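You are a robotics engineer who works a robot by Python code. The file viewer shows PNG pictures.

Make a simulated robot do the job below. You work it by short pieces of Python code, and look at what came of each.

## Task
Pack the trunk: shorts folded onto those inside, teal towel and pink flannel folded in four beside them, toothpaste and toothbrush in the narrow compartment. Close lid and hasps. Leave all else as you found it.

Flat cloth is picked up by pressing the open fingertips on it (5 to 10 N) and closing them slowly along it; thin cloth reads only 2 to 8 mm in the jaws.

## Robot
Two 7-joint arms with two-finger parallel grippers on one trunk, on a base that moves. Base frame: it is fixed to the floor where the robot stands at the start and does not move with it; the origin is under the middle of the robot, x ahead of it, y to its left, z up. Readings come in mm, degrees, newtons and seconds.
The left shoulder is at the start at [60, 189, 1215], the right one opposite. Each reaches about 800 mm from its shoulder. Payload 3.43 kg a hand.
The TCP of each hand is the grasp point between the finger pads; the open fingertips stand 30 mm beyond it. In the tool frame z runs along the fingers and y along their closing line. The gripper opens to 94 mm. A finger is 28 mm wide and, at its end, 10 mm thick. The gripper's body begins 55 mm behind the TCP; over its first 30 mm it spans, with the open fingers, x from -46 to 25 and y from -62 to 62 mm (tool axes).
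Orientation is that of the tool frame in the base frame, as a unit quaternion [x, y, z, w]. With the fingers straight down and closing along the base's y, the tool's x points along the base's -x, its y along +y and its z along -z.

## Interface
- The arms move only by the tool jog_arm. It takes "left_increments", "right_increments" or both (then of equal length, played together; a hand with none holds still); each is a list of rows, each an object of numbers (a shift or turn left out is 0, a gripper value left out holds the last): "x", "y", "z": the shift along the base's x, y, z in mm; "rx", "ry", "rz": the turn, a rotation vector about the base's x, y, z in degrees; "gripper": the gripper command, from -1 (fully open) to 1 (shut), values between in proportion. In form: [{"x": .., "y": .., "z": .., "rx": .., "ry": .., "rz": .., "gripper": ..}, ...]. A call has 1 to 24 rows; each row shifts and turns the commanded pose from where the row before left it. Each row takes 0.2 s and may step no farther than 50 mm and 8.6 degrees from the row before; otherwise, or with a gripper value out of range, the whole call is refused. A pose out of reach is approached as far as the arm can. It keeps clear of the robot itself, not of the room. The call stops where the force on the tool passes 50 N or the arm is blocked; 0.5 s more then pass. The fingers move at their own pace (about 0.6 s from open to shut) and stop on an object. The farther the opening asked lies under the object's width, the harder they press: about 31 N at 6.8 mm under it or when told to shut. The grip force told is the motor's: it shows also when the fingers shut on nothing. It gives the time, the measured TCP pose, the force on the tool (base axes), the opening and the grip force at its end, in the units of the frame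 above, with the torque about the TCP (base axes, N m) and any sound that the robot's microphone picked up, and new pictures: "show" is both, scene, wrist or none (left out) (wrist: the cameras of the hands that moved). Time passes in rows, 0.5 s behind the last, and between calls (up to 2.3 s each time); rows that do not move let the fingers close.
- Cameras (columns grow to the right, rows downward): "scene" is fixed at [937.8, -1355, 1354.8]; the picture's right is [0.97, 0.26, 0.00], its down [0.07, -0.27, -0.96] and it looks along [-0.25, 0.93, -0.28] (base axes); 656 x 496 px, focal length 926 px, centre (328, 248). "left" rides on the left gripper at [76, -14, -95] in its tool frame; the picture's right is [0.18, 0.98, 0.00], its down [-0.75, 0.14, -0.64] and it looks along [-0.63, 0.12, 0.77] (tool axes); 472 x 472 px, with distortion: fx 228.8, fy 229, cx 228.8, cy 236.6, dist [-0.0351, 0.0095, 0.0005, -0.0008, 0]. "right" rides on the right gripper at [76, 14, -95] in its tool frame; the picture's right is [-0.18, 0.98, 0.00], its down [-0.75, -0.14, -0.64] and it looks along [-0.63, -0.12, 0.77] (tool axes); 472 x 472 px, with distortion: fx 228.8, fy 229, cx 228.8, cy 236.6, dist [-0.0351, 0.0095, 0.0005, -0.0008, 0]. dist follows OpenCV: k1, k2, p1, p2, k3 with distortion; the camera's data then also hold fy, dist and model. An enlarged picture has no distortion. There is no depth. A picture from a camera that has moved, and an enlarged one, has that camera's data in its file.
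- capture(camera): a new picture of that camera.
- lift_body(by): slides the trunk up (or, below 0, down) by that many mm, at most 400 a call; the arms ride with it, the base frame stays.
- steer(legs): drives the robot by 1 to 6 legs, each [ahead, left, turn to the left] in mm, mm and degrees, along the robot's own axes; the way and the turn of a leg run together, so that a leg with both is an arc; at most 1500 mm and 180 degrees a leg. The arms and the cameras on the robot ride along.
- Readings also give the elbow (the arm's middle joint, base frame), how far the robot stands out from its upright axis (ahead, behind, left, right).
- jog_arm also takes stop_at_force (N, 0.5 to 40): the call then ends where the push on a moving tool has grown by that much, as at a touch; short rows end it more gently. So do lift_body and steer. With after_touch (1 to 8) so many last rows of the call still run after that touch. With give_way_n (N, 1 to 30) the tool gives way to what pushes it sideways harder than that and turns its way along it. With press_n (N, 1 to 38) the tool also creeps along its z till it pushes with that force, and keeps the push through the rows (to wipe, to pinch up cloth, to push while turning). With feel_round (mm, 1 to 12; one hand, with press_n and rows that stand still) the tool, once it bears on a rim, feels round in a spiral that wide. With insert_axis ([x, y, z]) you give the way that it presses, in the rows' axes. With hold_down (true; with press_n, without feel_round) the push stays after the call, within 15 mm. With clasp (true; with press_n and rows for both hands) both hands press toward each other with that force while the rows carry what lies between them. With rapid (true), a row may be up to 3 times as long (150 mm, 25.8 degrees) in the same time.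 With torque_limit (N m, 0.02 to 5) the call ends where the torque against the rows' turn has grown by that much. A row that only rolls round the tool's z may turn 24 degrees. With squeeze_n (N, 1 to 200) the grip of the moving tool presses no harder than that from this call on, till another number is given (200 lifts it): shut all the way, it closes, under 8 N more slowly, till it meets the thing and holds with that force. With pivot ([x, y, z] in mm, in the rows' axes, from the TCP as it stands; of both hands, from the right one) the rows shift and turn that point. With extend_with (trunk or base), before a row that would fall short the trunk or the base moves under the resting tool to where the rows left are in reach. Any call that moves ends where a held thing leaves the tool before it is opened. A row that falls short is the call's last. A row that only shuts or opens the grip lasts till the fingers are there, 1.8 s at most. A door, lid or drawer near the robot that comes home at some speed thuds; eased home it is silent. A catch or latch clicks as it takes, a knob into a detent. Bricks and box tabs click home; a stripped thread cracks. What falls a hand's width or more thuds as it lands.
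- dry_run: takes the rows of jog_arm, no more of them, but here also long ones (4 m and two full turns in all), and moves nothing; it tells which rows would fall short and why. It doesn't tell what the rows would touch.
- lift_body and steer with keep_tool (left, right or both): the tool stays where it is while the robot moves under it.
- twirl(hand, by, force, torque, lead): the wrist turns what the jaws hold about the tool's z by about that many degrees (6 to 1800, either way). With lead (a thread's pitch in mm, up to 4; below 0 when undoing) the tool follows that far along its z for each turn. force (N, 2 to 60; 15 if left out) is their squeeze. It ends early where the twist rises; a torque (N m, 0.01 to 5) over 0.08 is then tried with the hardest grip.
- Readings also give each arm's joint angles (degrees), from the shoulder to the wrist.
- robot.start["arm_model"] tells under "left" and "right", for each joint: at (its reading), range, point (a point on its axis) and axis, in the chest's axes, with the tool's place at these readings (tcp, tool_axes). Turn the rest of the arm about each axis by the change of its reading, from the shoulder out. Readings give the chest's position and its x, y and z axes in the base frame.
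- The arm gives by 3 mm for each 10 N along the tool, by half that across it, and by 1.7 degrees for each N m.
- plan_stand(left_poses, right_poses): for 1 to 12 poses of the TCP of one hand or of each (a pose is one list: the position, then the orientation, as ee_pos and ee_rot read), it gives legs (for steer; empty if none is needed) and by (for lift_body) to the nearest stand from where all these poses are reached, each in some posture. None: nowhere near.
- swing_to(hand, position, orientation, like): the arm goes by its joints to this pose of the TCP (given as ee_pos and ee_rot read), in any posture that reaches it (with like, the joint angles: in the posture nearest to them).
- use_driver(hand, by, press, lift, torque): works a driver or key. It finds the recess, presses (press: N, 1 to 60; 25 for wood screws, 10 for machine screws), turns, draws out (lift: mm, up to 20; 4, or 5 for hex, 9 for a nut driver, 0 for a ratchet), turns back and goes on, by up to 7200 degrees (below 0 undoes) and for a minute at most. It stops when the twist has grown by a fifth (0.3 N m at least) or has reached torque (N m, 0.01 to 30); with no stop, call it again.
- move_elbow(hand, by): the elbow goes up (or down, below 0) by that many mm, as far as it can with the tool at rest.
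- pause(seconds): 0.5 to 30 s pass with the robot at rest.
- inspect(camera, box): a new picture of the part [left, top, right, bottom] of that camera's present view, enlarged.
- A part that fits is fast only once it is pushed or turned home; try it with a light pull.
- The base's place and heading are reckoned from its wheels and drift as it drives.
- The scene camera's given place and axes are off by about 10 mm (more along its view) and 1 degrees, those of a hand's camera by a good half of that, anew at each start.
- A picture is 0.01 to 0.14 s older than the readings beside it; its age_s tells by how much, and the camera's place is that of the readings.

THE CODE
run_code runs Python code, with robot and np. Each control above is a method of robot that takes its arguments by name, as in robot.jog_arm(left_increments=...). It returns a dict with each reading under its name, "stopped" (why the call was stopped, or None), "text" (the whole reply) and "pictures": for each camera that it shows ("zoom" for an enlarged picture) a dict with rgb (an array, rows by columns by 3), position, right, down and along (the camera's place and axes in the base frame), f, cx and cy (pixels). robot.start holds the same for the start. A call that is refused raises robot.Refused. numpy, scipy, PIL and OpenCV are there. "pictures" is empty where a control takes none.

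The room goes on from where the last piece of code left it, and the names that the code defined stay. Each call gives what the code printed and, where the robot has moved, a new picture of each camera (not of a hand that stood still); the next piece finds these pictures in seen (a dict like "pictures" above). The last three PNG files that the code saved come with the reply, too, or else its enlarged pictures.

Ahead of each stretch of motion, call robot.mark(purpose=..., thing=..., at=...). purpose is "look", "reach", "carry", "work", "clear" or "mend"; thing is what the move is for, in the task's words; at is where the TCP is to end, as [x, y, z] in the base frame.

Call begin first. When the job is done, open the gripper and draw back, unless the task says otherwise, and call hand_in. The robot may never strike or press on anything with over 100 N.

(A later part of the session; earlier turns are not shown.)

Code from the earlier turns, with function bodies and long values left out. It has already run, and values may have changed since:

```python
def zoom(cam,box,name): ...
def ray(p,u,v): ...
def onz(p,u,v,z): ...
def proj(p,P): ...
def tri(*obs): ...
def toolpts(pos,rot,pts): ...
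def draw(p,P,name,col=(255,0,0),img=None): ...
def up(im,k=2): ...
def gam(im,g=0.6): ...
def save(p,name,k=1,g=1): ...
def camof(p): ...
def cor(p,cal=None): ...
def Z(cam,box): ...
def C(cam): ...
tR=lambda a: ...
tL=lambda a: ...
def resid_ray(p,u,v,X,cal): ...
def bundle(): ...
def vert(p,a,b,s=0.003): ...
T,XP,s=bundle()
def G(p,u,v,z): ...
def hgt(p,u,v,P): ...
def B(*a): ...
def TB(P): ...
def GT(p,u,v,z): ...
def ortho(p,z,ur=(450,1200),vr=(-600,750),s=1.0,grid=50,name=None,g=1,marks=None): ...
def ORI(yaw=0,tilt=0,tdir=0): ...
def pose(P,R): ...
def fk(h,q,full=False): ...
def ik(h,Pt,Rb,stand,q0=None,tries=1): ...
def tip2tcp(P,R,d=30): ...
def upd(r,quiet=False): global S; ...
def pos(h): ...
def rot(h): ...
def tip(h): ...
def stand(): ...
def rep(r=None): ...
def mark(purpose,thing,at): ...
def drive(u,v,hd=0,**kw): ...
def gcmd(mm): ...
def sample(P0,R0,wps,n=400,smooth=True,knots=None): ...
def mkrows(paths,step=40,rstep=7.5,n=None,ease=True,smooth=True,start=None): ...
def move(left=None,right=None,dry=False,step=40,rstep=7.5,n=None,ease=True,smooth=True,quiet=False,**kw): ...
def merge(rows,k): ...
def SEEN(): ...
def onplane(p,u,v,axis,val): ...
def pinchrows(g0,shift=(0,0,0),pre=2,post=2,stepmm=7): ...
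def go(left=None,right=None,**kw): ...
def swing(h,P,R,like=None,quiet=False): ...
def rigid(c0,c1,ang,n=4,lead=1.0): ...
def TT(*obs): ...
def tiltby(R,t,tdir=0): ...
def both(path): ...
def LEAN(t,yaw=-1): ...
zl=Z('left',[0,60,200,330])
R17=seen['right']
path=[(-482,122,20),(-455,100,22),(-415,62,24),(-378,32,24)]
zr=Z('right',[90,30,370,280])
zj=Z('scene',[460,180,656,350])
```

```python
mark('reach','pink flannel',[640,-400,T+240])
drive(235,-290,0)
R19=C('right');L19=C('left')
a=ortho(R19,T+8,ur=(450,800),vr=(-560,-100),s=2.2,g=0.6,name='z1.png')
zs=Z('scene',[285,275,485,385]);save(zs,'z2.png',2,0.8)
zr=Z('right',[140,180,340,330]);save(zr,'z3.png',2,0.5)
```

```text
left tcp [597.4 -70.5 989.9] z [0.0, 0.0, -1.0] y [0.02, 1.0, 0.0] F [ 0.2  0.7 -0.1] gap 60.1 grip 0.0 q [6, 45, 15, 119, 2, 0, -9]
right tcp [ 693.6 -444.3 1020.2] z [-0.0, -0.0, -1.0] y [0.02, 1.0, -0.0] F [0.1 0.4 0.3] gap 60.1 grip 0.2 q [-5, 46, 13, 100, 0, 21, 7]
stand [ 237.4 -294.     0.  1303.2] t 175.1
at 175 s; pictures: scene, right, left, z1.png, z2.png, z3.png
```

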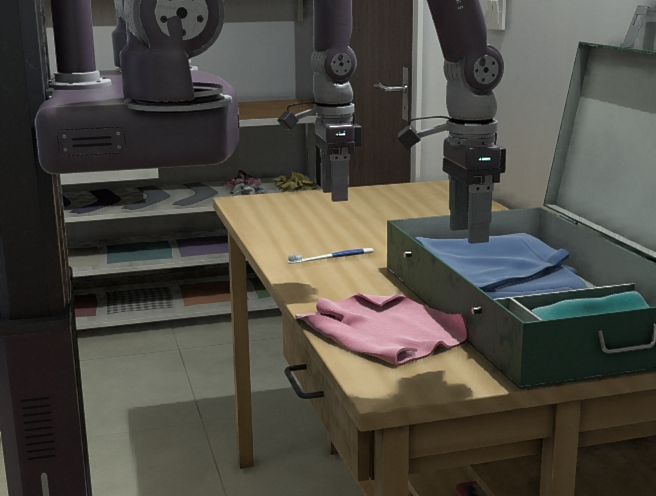

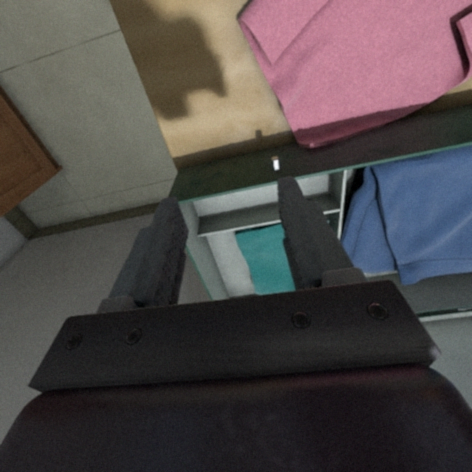

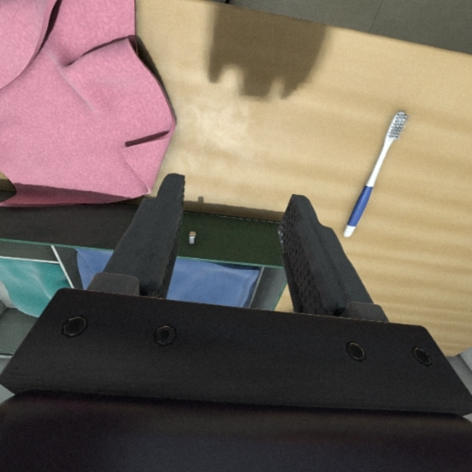

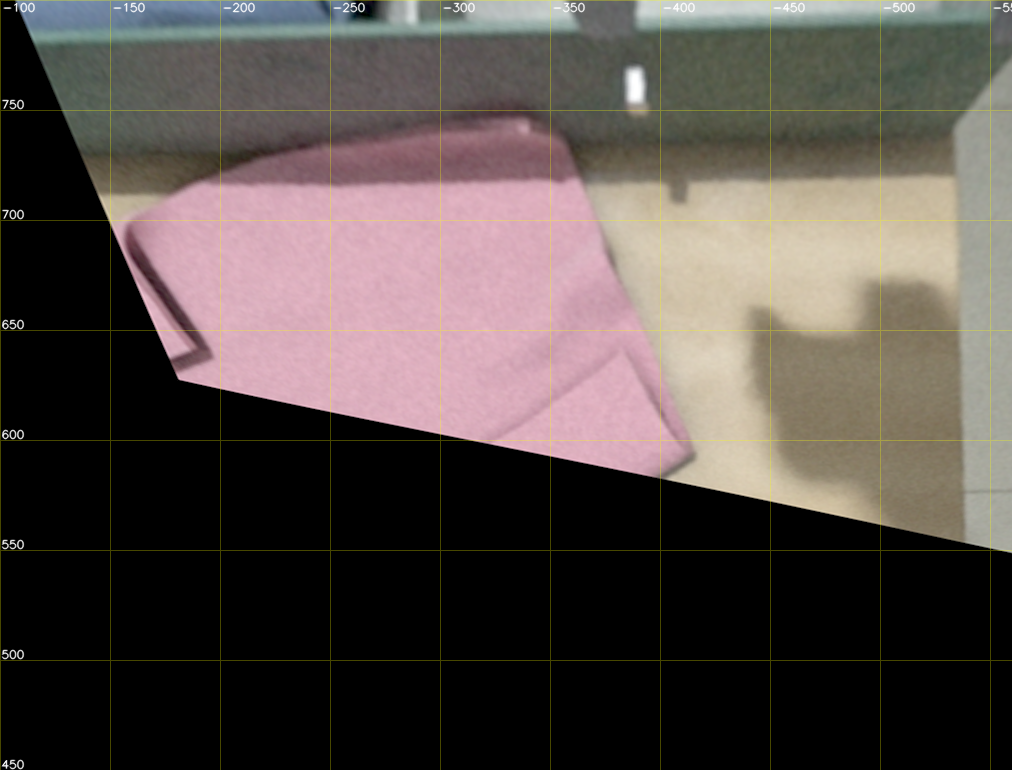

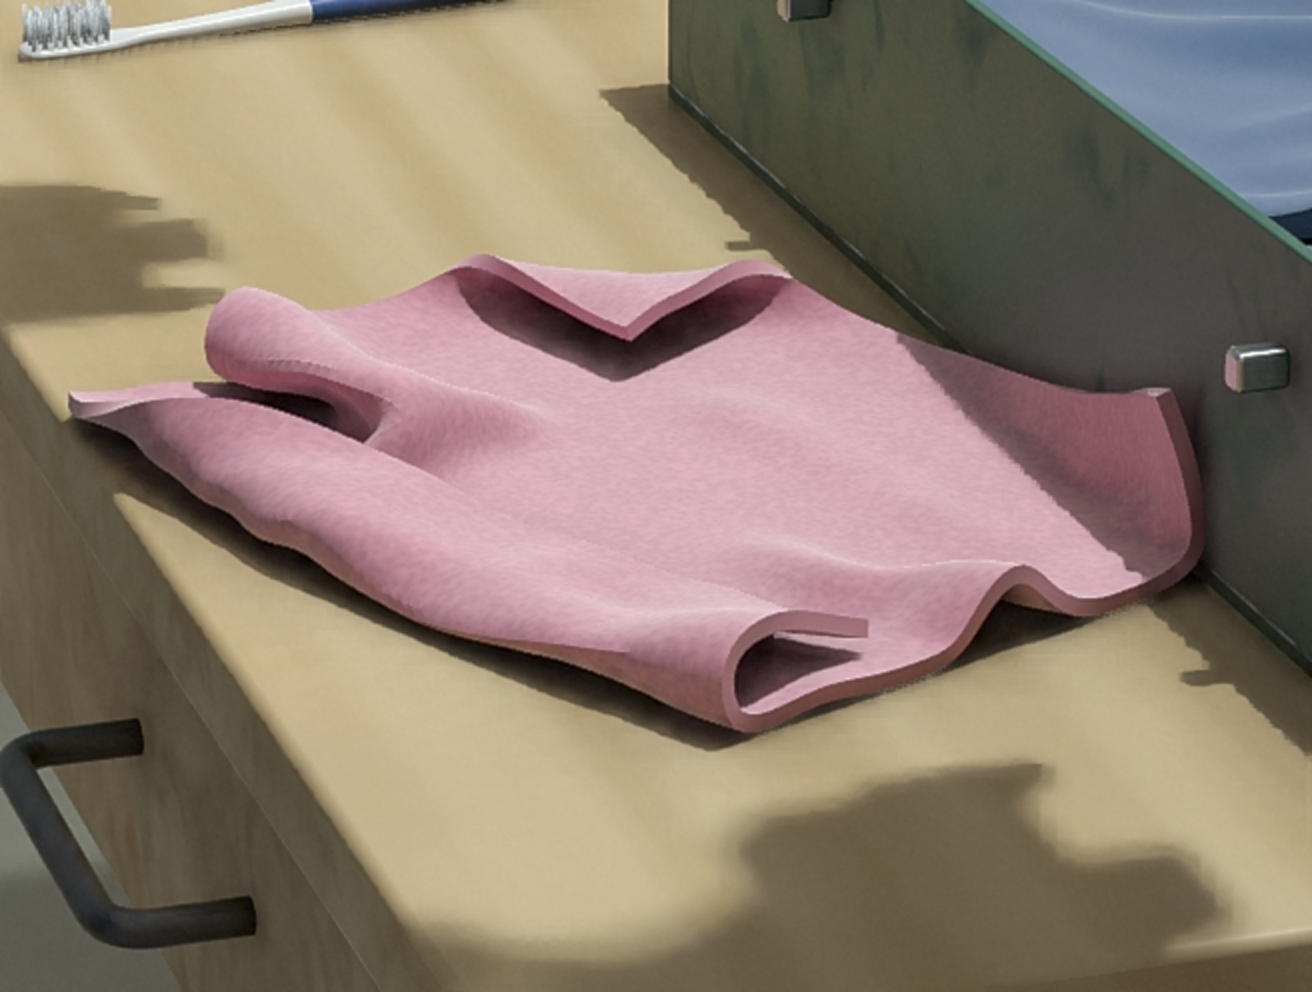

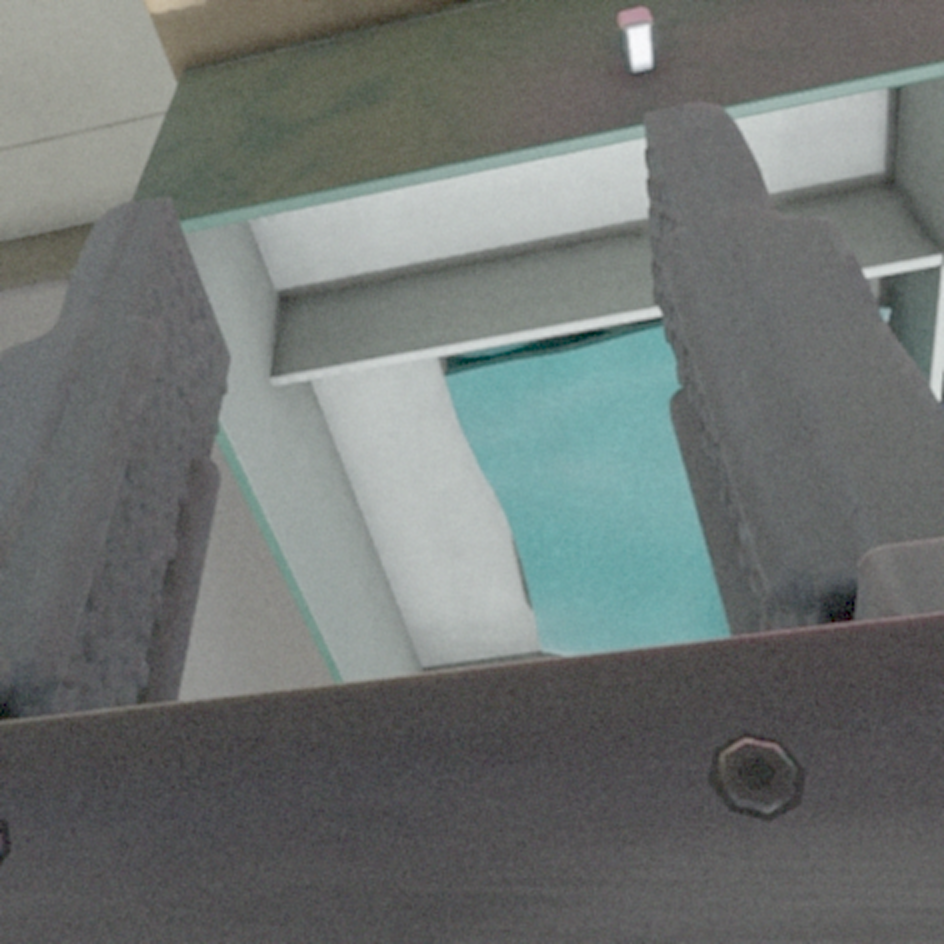

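```python
go([([560,-150,T+230],ORI(10))],[([570,-390,T+230],ORI(10))])
R20=C('right');L20=C('left')
a=ortho(R20,T+10,ur=(450,780),vr=(-460,-80),s=2,g=0.7)
b=ortho(L20,T+10,ur=(450,780),vr=(-460,-80),s=2,g=0.7)
save(np.hstack([b,a]),'z1.png')
zl=Z('left',[0,0,290,260]);save(zl,'z2.png',2,0.8)
zr=Z('right',[190,0,472,260]);save(zr,'z3.png',2,0.8)
```

```text
left tcp [ 561.1 -149.8 1008.4] z [-0.0, 0.0, -1.0] y [-0.17, 0.99, 0.0] F [ 0.1  0.2 -0.1] gap 60.1 grip 0.0 q [-10, 31, 30, 120, 17, -1, 3]
right tcp [ 571.1 -388.4 1008.8] z [0.0, 0.0, -1.0] y [-0.17, 0.98, 0.0] F [ 0.3  0.4 -0.4] gap 60.1 grip 0.0 q [-19, 37, 21, 121, 0, 1, 9]
stand [ 237.4 -294.     0.  1301.5] t 177.3
  | left joints allow a turn about the tool's z of: [350.0, -310.0] | right joints allow a turn about the tool's z of: [320.0, -340.0]
at 177 s; pictures: scene, right, left, z1.png, z2.png, z3.png
```

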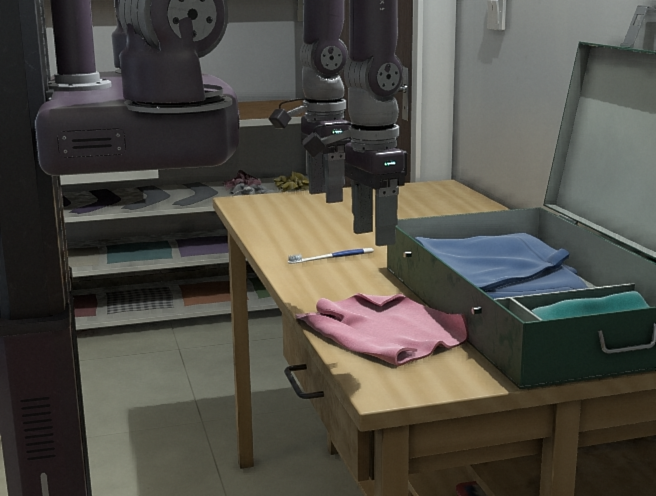

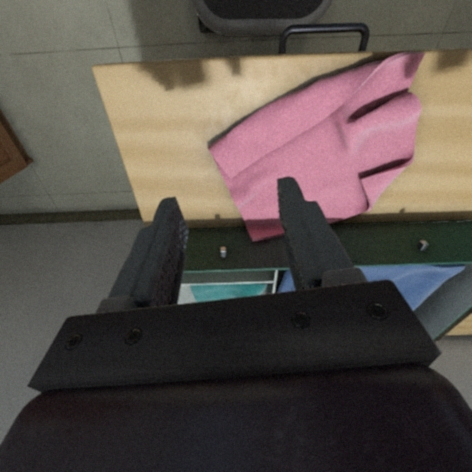

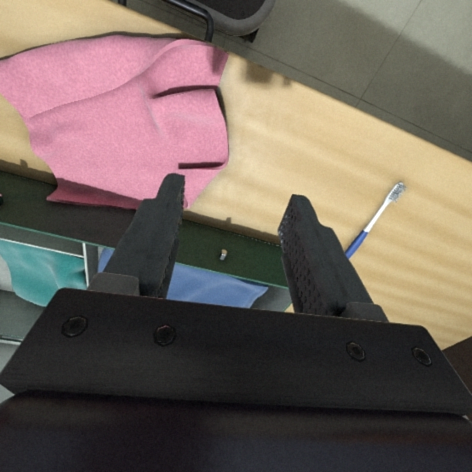

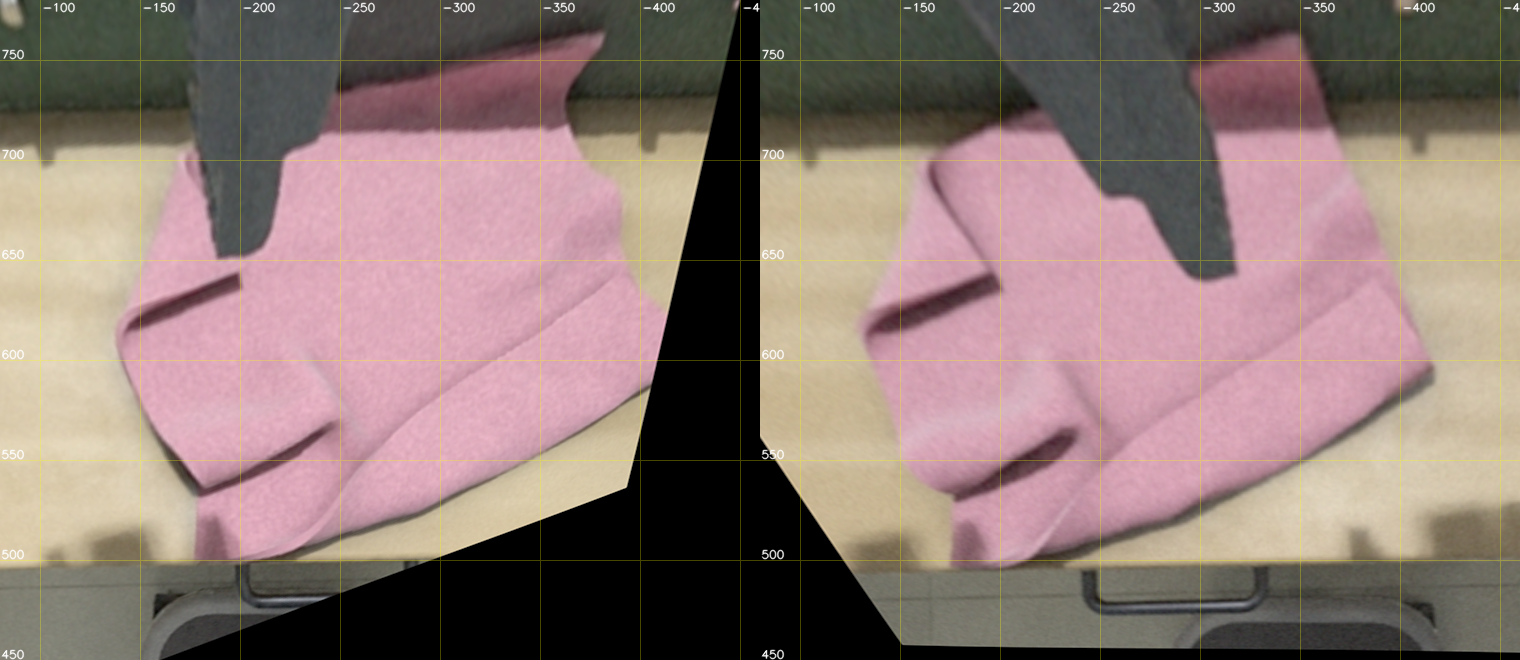

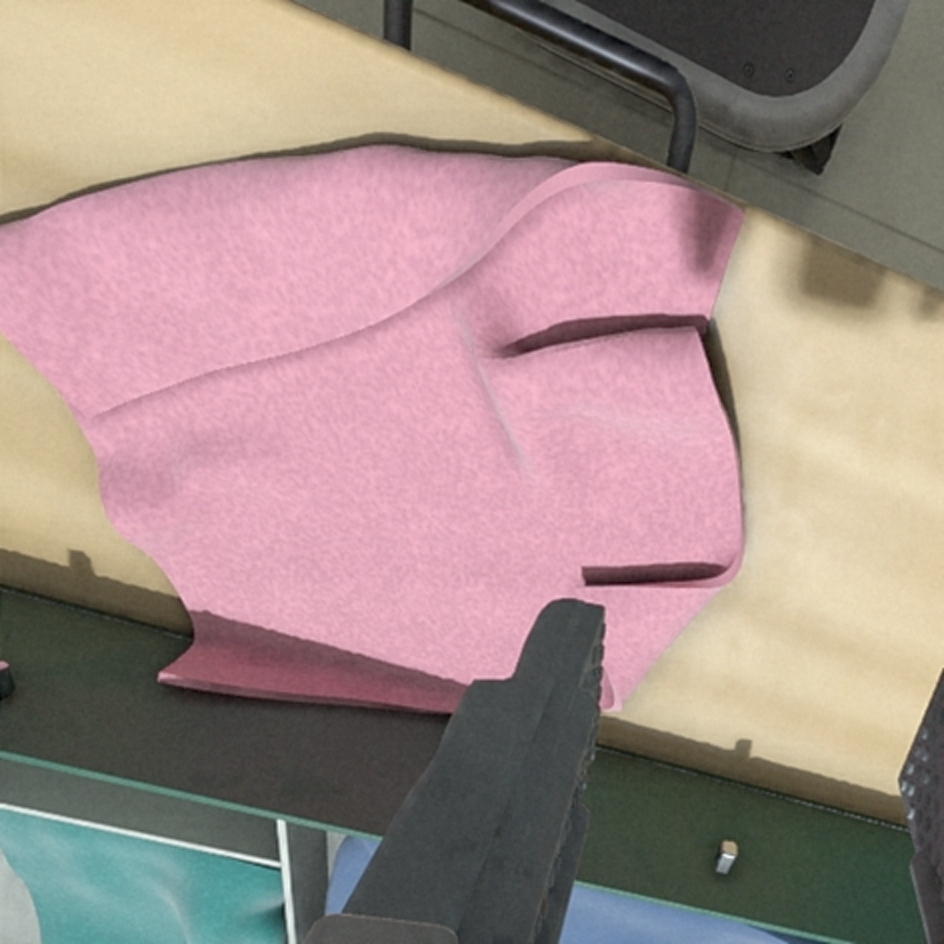

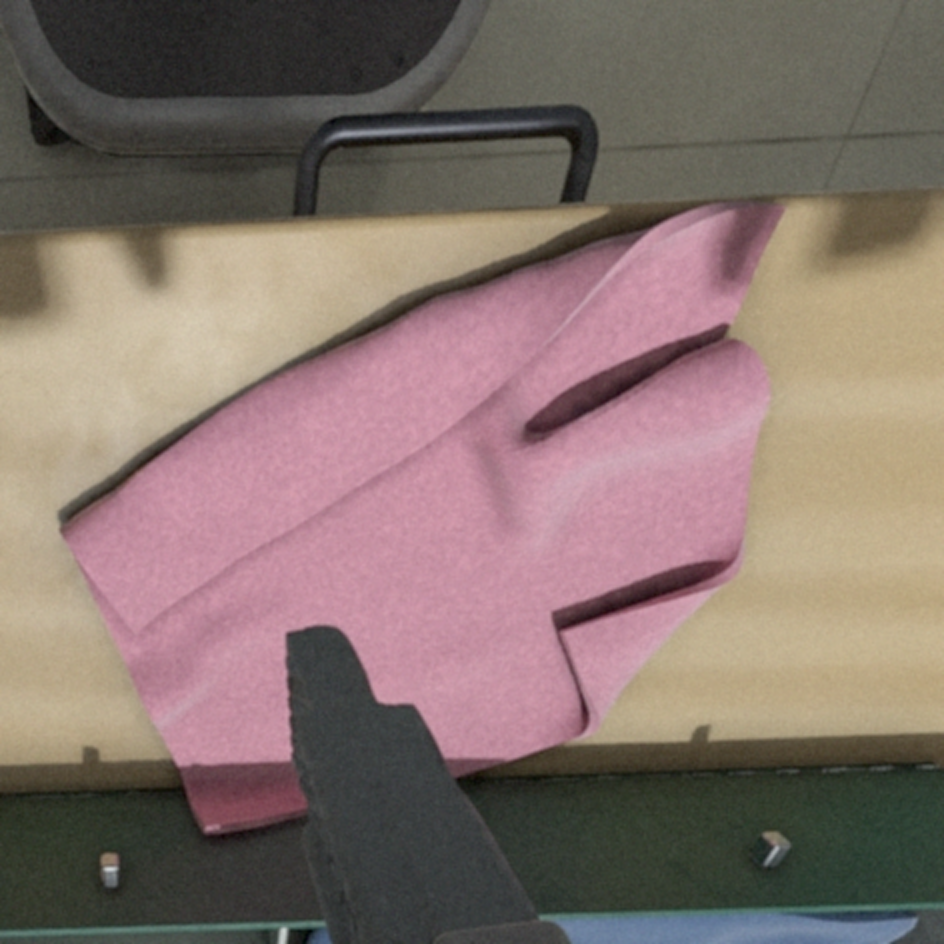

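```python
g=np.array([.9,.43,0]);Ry=ORI(25)
p0=np.array([648,-332,T+30+15])
mark('work','pink flannel',p0-130*g+[0,0,5])
go([([540,-165,T+170],ORI(10),50)],[(p0+[0,0,70],Ry,50)],quiet=True)
go(None,[(p0,Ry)],step=25,quiet=True)
go(None,[(p0-70*g,Ry),(p0-135*g+[0,0,4],Ry)],step=16)
zs=Z('scene',[285,255,485,395]);save(zs,'z2.png',2,0.8)
```

```text
left tcp [ 541.1 -164.9  948.7] z [0.0, -0.0, -1.0] y [-0.17, 0.99, -0.0] F [ 0.1  0.  -0.1] gap 50.2 grip 0.1 q [-14, 19, 70, 90, 7, 1, 16]
right tcp [ 526.5 -389.5  828.2] z [0.0, 0.0, -1.0] y [-0.42, 0.91, 0.0] F [0.4 0.5 0. ] gap 50.2 grip 0.1 q [-22, 69, 30, 99, -1, -18, -3]
stand [ 237.4 -294.     0.  1303. ] t 183.2
  | right joints allow a turn about the tool's z of: [170.0, -170.0]
at 183 s; pictures: scene, right, left, z2.png
```

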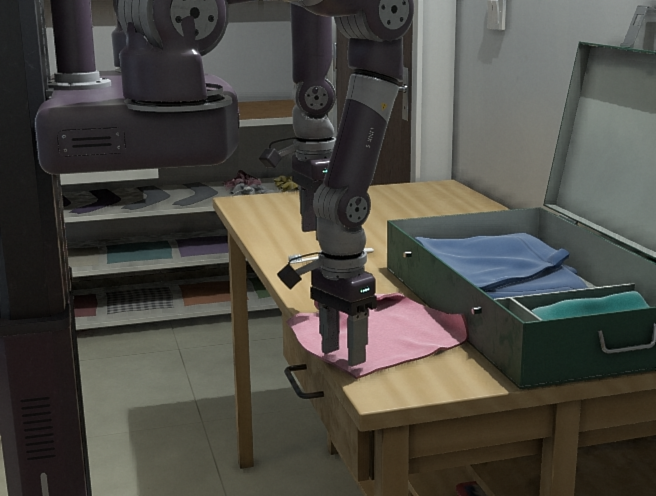

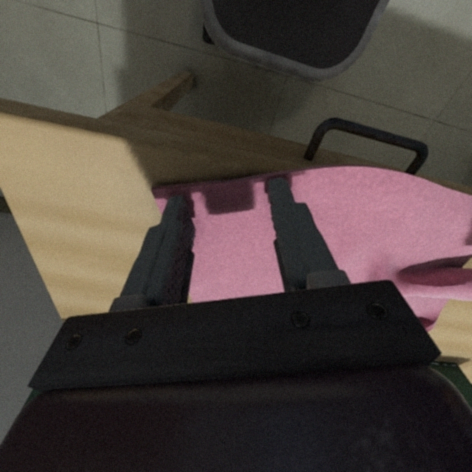

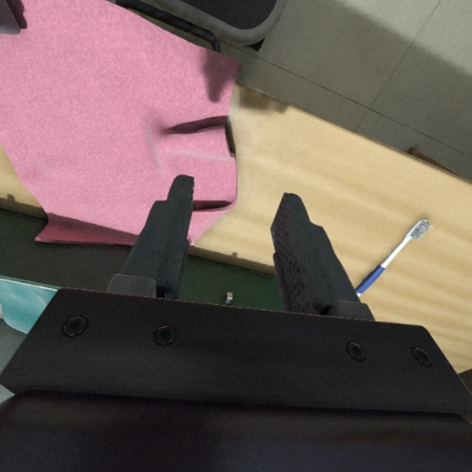

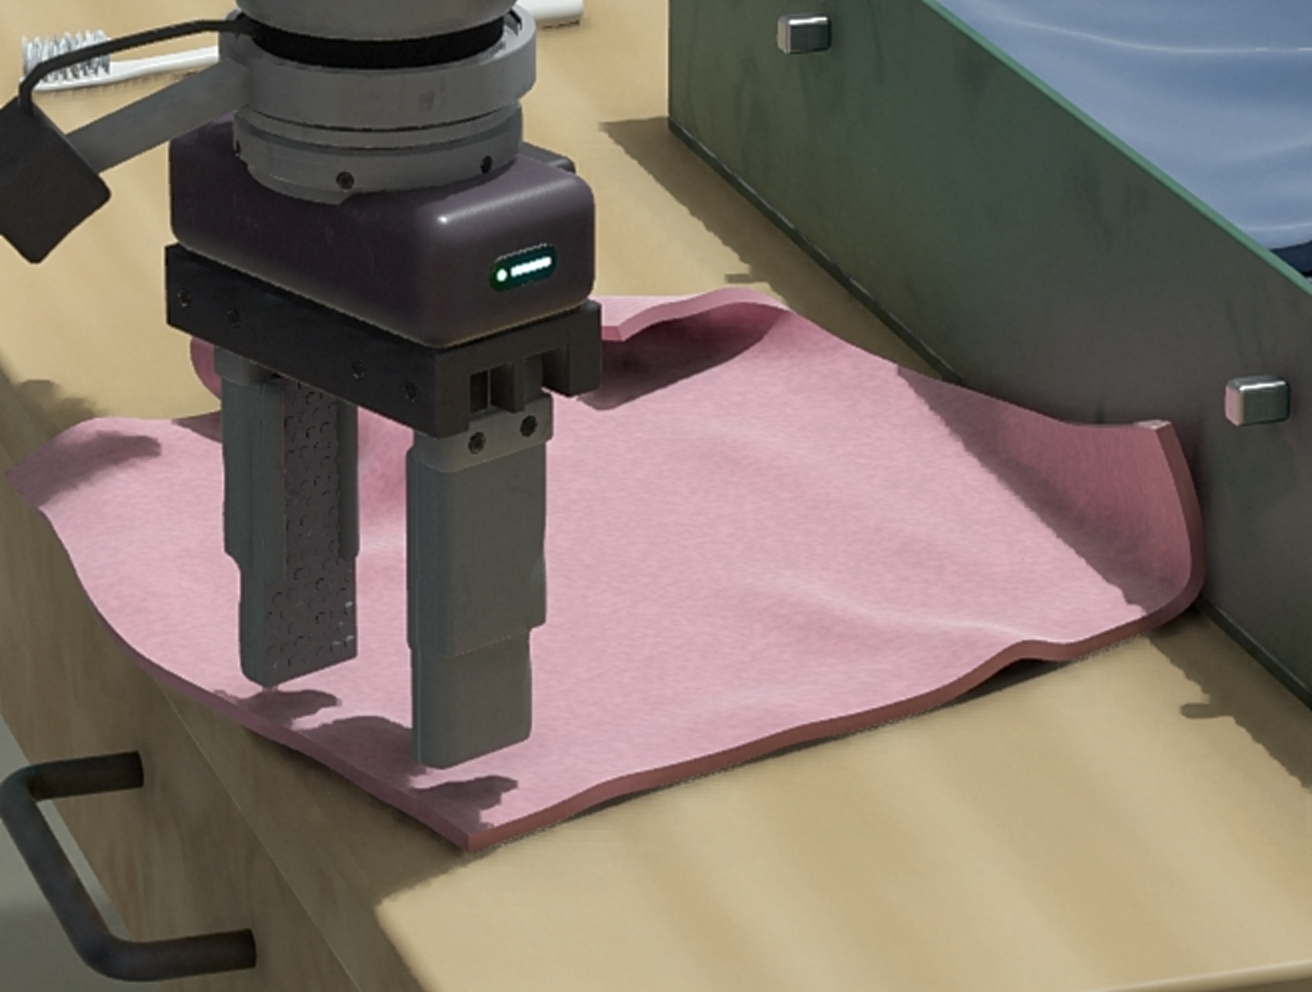

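```python
R21=C('right');L21=C('left')
a=ortho(R21,T+5,ur=(440,640),vr=(-480,-240),s=3,g=0.7)
b=ortho(L21,T+5,ur=(440,640),vr=(-380,-130),s=3,g=0.7)
save(np.hstack([b,a]),'z1.png')
print(GT(R21,153,187,T+5),GT(L21,240,62,T+0),TT((L21,240,62),(zs,5/2,475/2)))
```

```text
[ 531.  -439.6  784.2] [ 481.8 -182.2  779.2] (array([ 485., -182.,   -8.]), [3.0, 3.0])
at 184 s; pictures: z1.png
```

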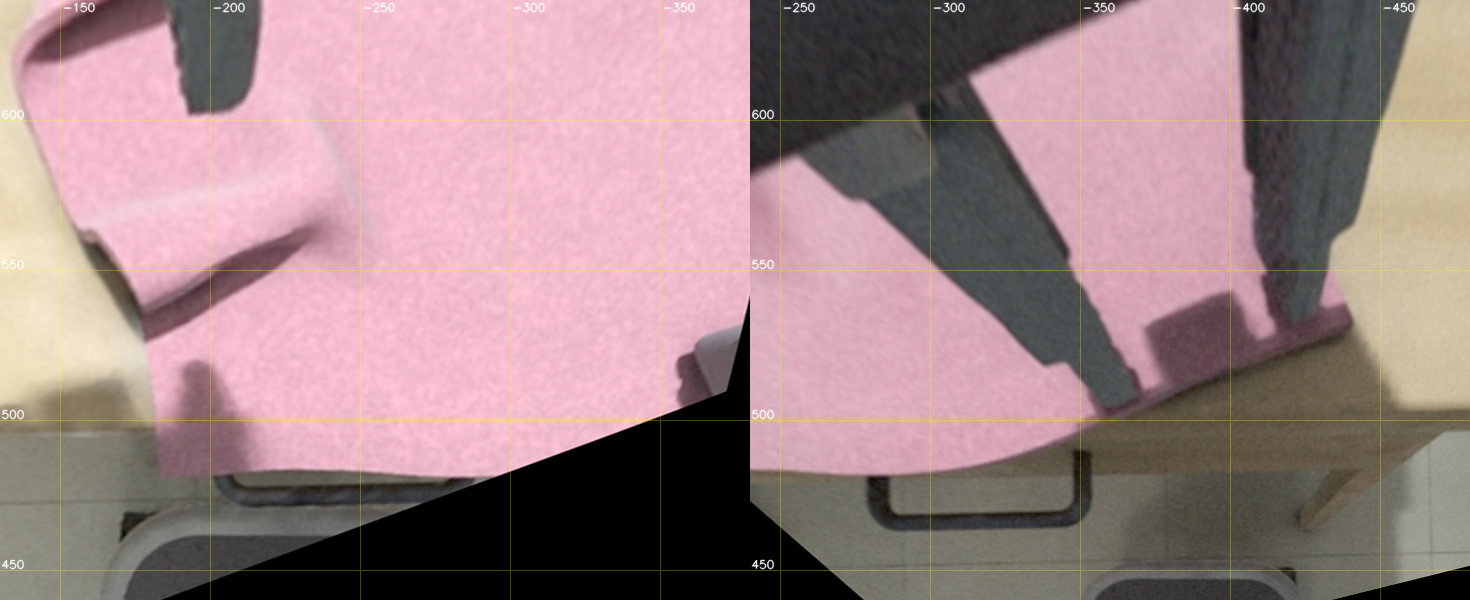

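```python
RLp,RRp=ORI(4),ORI(18)
e2l=np.array([-.07,.998,0]);e2r=np.array([-.309,.951,0])
gl=np.array([509,-216,T]);gr=np.array([543.5,-398,T])
r=move([(gl+[0,0,70],RLp,44),(gl+[0,0,35],RLp),(gl-14*e2l+[0,0,35],RLp)],[(gr+[0,0,52],RRp,44),(gr+[0,0,40],RRp),(gr+14*e2r+[0,0,40],RRp)],dry=True)
if 'every row' in r['text']:
    mark('reach','pink flannel',gl+[0,0,35])
    go([(gl+[0,0,80],RLp,44),(gl+[0,0,42],RLp)],[(gr+[0,0,53],RRp,44),(gr+[0,0,46],RRp)],step=25,quiet=True)
    r=upd(robot.jog_arm(left_increments=pinchrows(44,-14*e2l,pre=6,stepmm=6),right_increments=pinchrows(44,14*e2r,pre=6,stepmm=6),press_n=7))
    print(tip('left'),tip('right'))
    zs=Z('scene',[265,255,485,395]);save(zs,'z2.png',2,0.8)
```

```text
dry 6 rows: every row is in reach
left tcp [ 509.4 -230.3  813.3] z [0.0, 0.0, -1.0] y [-0.08, 1.0, 0.0] F [1.2 1.3 8.1] gap 4.3 grip 30.6 q [-31, 46, 82, 53, 13, -1, 22]
right tcp [ 539.3 -385.3  818.4] z [0.0, -0.01, -1.0] y [-0.3, 0.95, -0.01] F [-0.1 -0.6  6.4] gap 7.9 grip 27.4 q [-22, 71, 29, 96, 2, -16, 3]
stand [ 237.4 -294.     0.  1303. ] t 188.5
  | left joints allow a turn about the tool's z of: [360.0, -300.0] | right joints allow a turn about the tool's z of: [170.0, -170.0]
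[ 509.5 -230.2  783.3] [ 539.4 -385.5  788.4]
at 188 s; pictures: scene, right, left, z2.png
```

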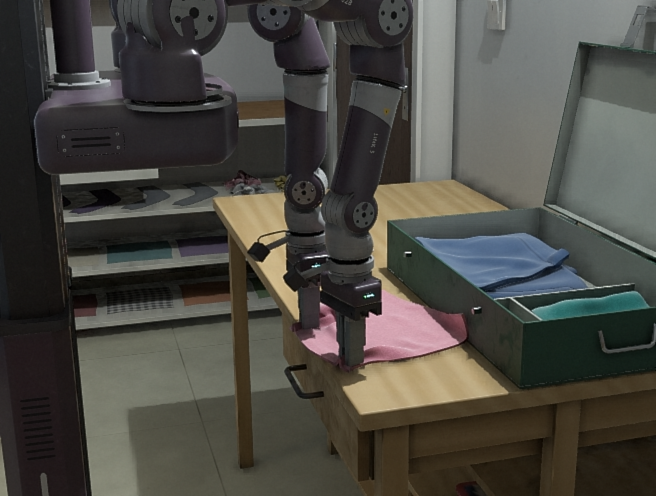

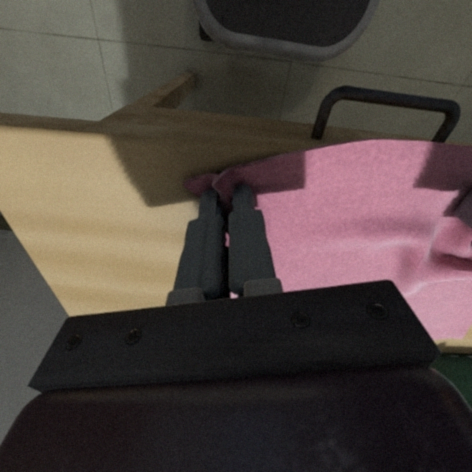

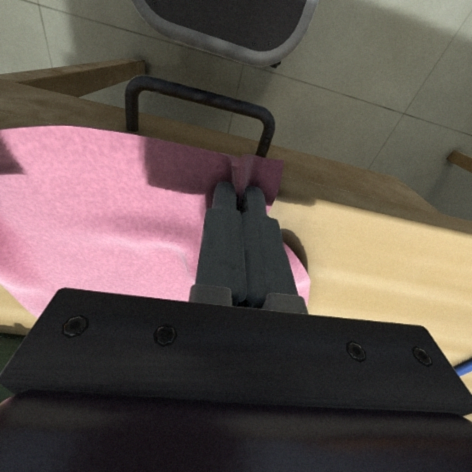

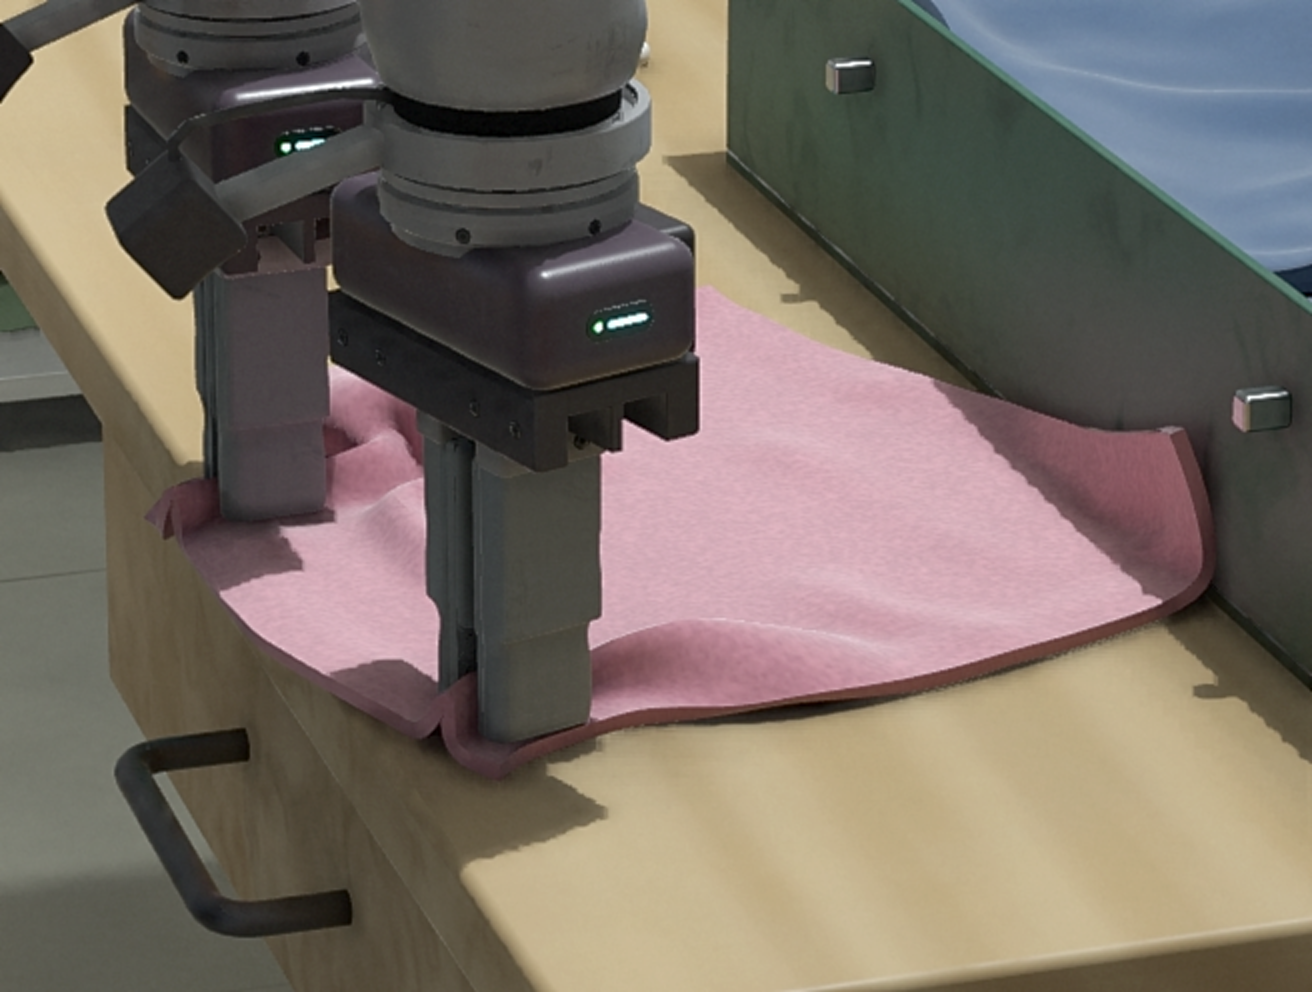

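```python
mark('work','pink flannel',[520,-215,T+330])
upd(robot.lift_body(by=95),True)
Ry=ORI(0)
go([([520,-218,T+330],Ry,0)],[([520,-377,T+335],Ry,0)],step=30)
zj=Z('scene',[230,90,480,390]);save(zj,'z1.png',2,0.8)
```

```text
left tcp [ 519.7 -218.7 1109.3] z [-0.01, 0.0, -1.0] y [-0.0, 1.0, 0.0] F [ 0.2 -0.  -0.4] gap 4.3 grip 31.0 q [-27, 23, 40, 117, 16, 0, 11]
right tcp [ 519.3 -376.3 1115. ] z [0.0, 0.0, -1.0] y [-0.01, 1.0, 0.0] F [ 0.1  0.2 -0.3] gap 5.3 grip 18.6 q [-25, 31, 27, 128, -2, -5, 26]
stand [ 237.4 -294.     0.  1399.9] t 193.0
  | left joints allow a turn about the tool's z of: [360.0, -310.0] | right joints allow a turn about the tool's z of: [140.0, -360.0]
at 193 s; pictures: scene, right, left, z1.png
```

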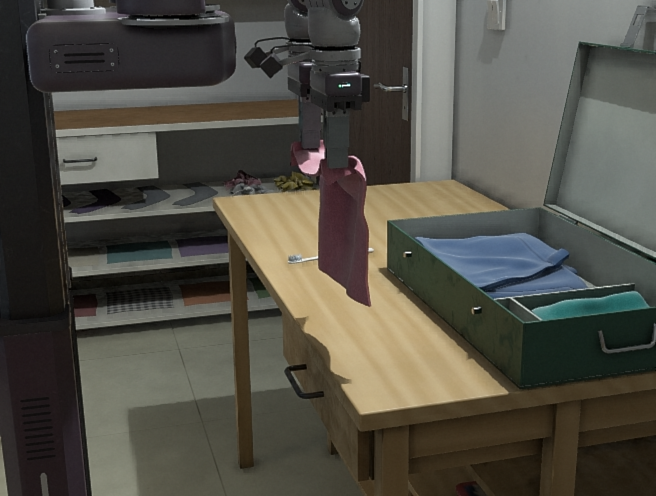

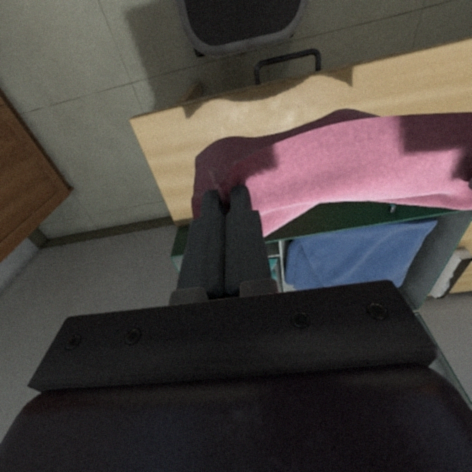

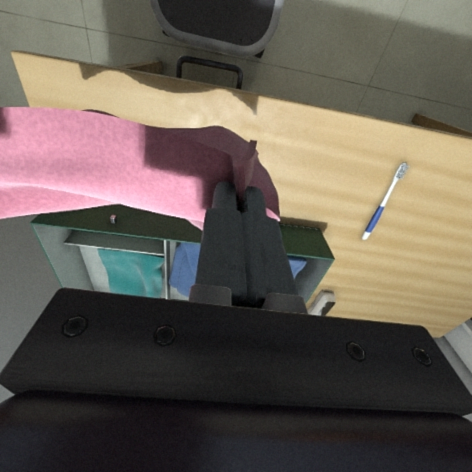

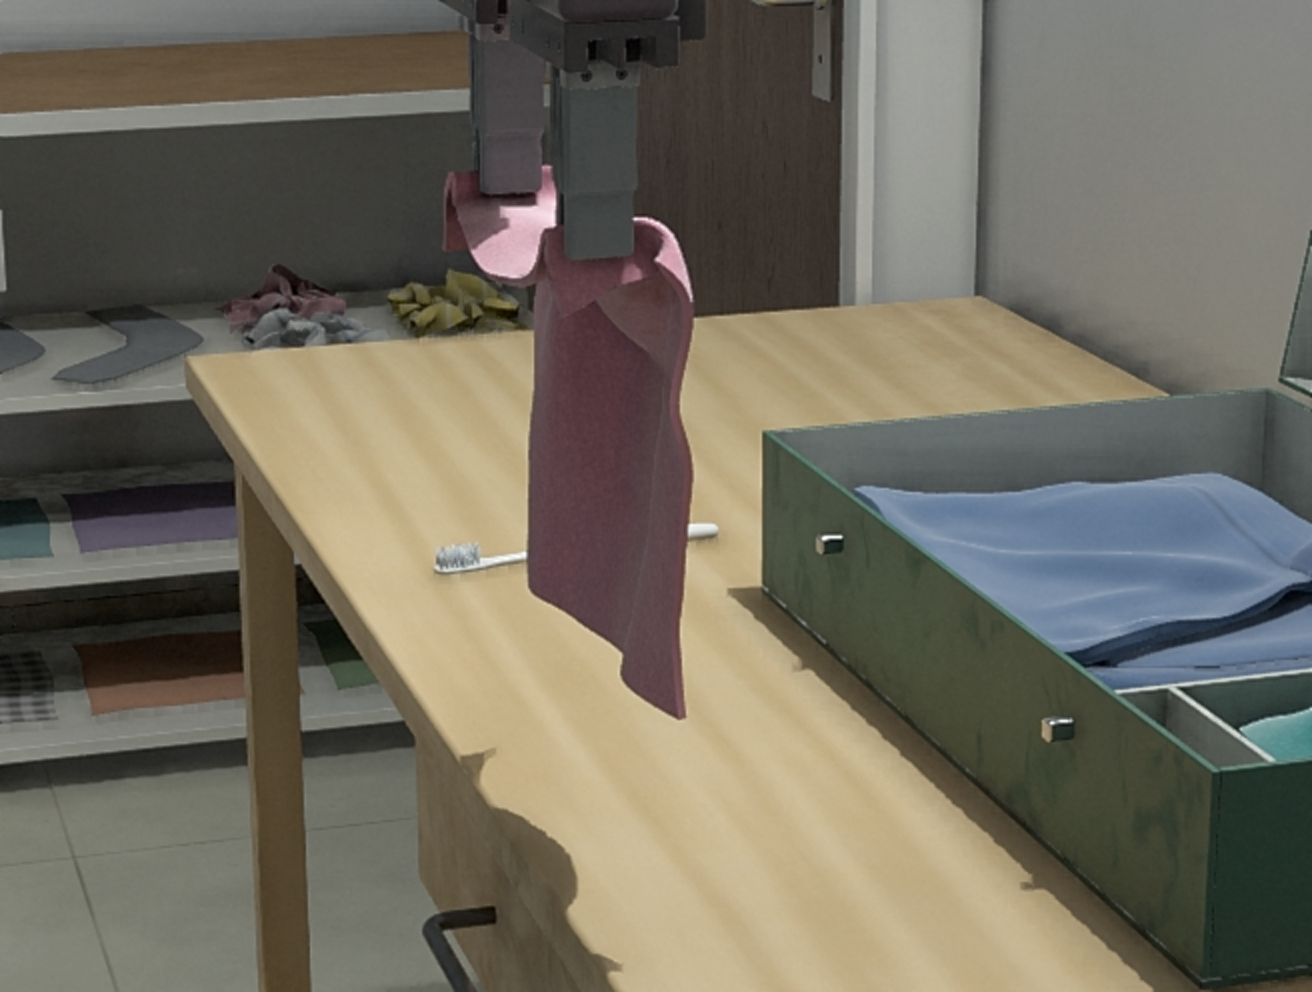

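```python
zj=Z('scene',[230,90,480,390]);save(zj,'z1.png',2,0.8)
vt=onplane(zj,600/2,258/2,0,520+12);print('tip',vt-[0,0,T])
for dv_ in (0,):
    print(onplane(zj,683/2,717/2,1,vt[1]-42)-[0,0,T],onplane(zj,622/2,678/2,1,vt[1])-[0,0,T],onplane(zj,530/2,590/2,1,vt[1]+200)-[0,0,T])
```

```text
tip [ 532.  -363.7  294.7]
[ 556.3 -405.7   91.9] [ 540.4 -363.7   97.7] [ 549.9 -163.7   76.2]
at 196 s; pictures: z1.png
```

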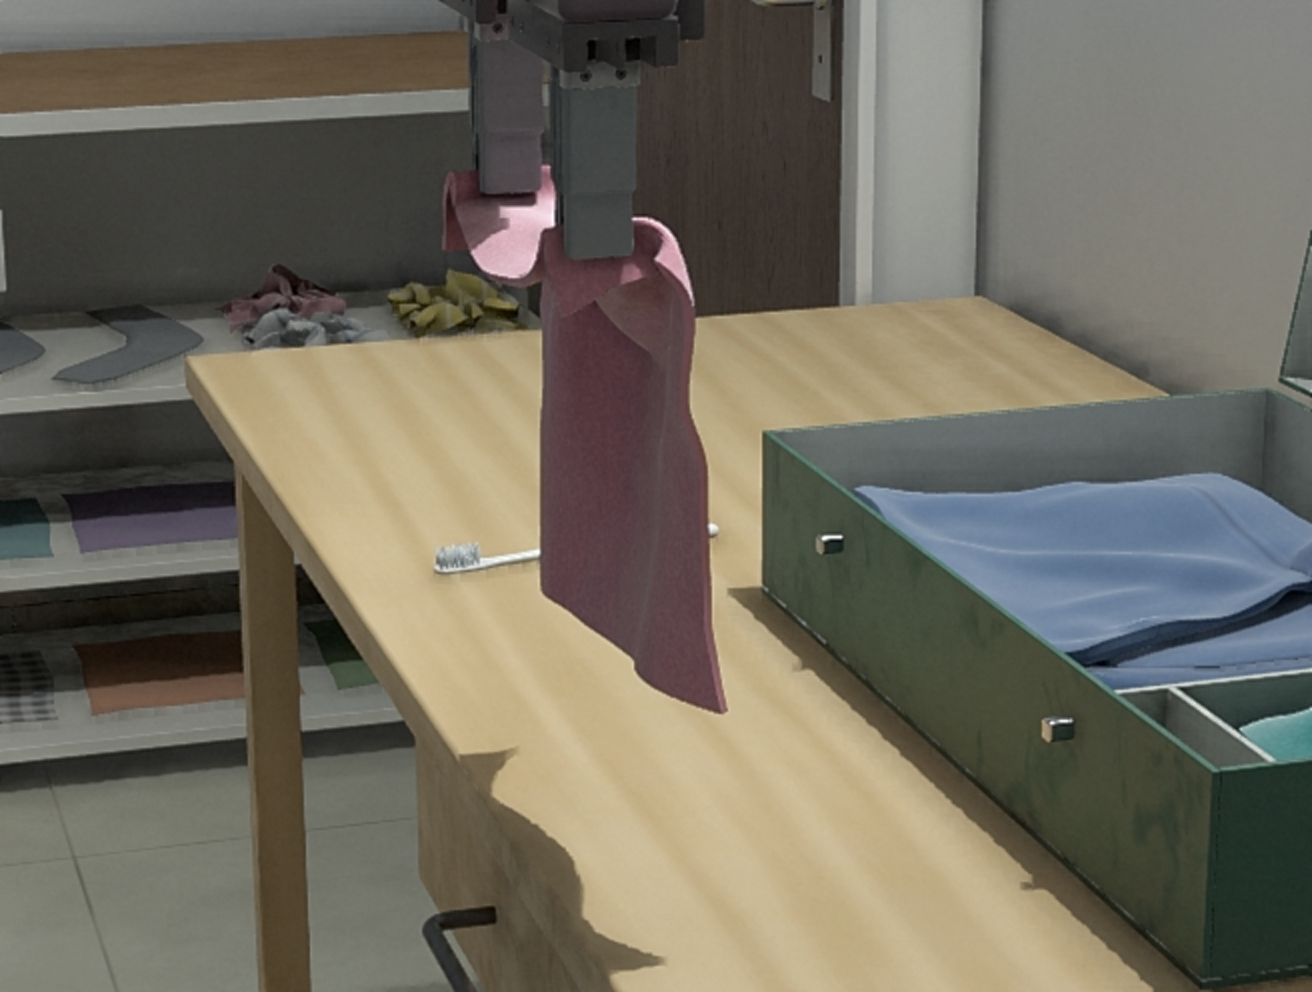

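```python
def pair(path,vl,vr,dz=5): return [([u,vl+dv_,T+30+z],Ry) for u,dv_,z in path],[([u,vr+dv_,T+30+z+dz],Ry) for u,dv_,z in path]
wl,wr=pair([(495,0,236),(530,0,202),(598,0,138),(655,0,84)],-218,-377)
go(wl,wr,step=25,quiet=True)
zj=Z('scene',[280,220,500,400]);save(zj,'z1.png',2,0.8)
print(rep())
```

```text
left tcp [ 654.9 -218.   893.5] z [0.01, -0.01, -1.0] y [0.0, 1.0, -0.01] F [ 0.2 -1.6 -0.4] gap 4.3 grip 30.6 q [-18, 76, 27, 69, 2, 8, 16]
right tcp [ 654.7 -376.5  897.5] z [-0.0, -0.0, -1.0] y [0.0, 1.0, -0.0] F [-0.4  1.9  0.1] gap 5.3 grip 18.9 q [-16, 76, 25, 72, -1, 7, 17]
stand [ 237.4 -294.     0.  1393.6] t 200.1
None
at 200 s; pictures: scene, right, left, z1.png
```

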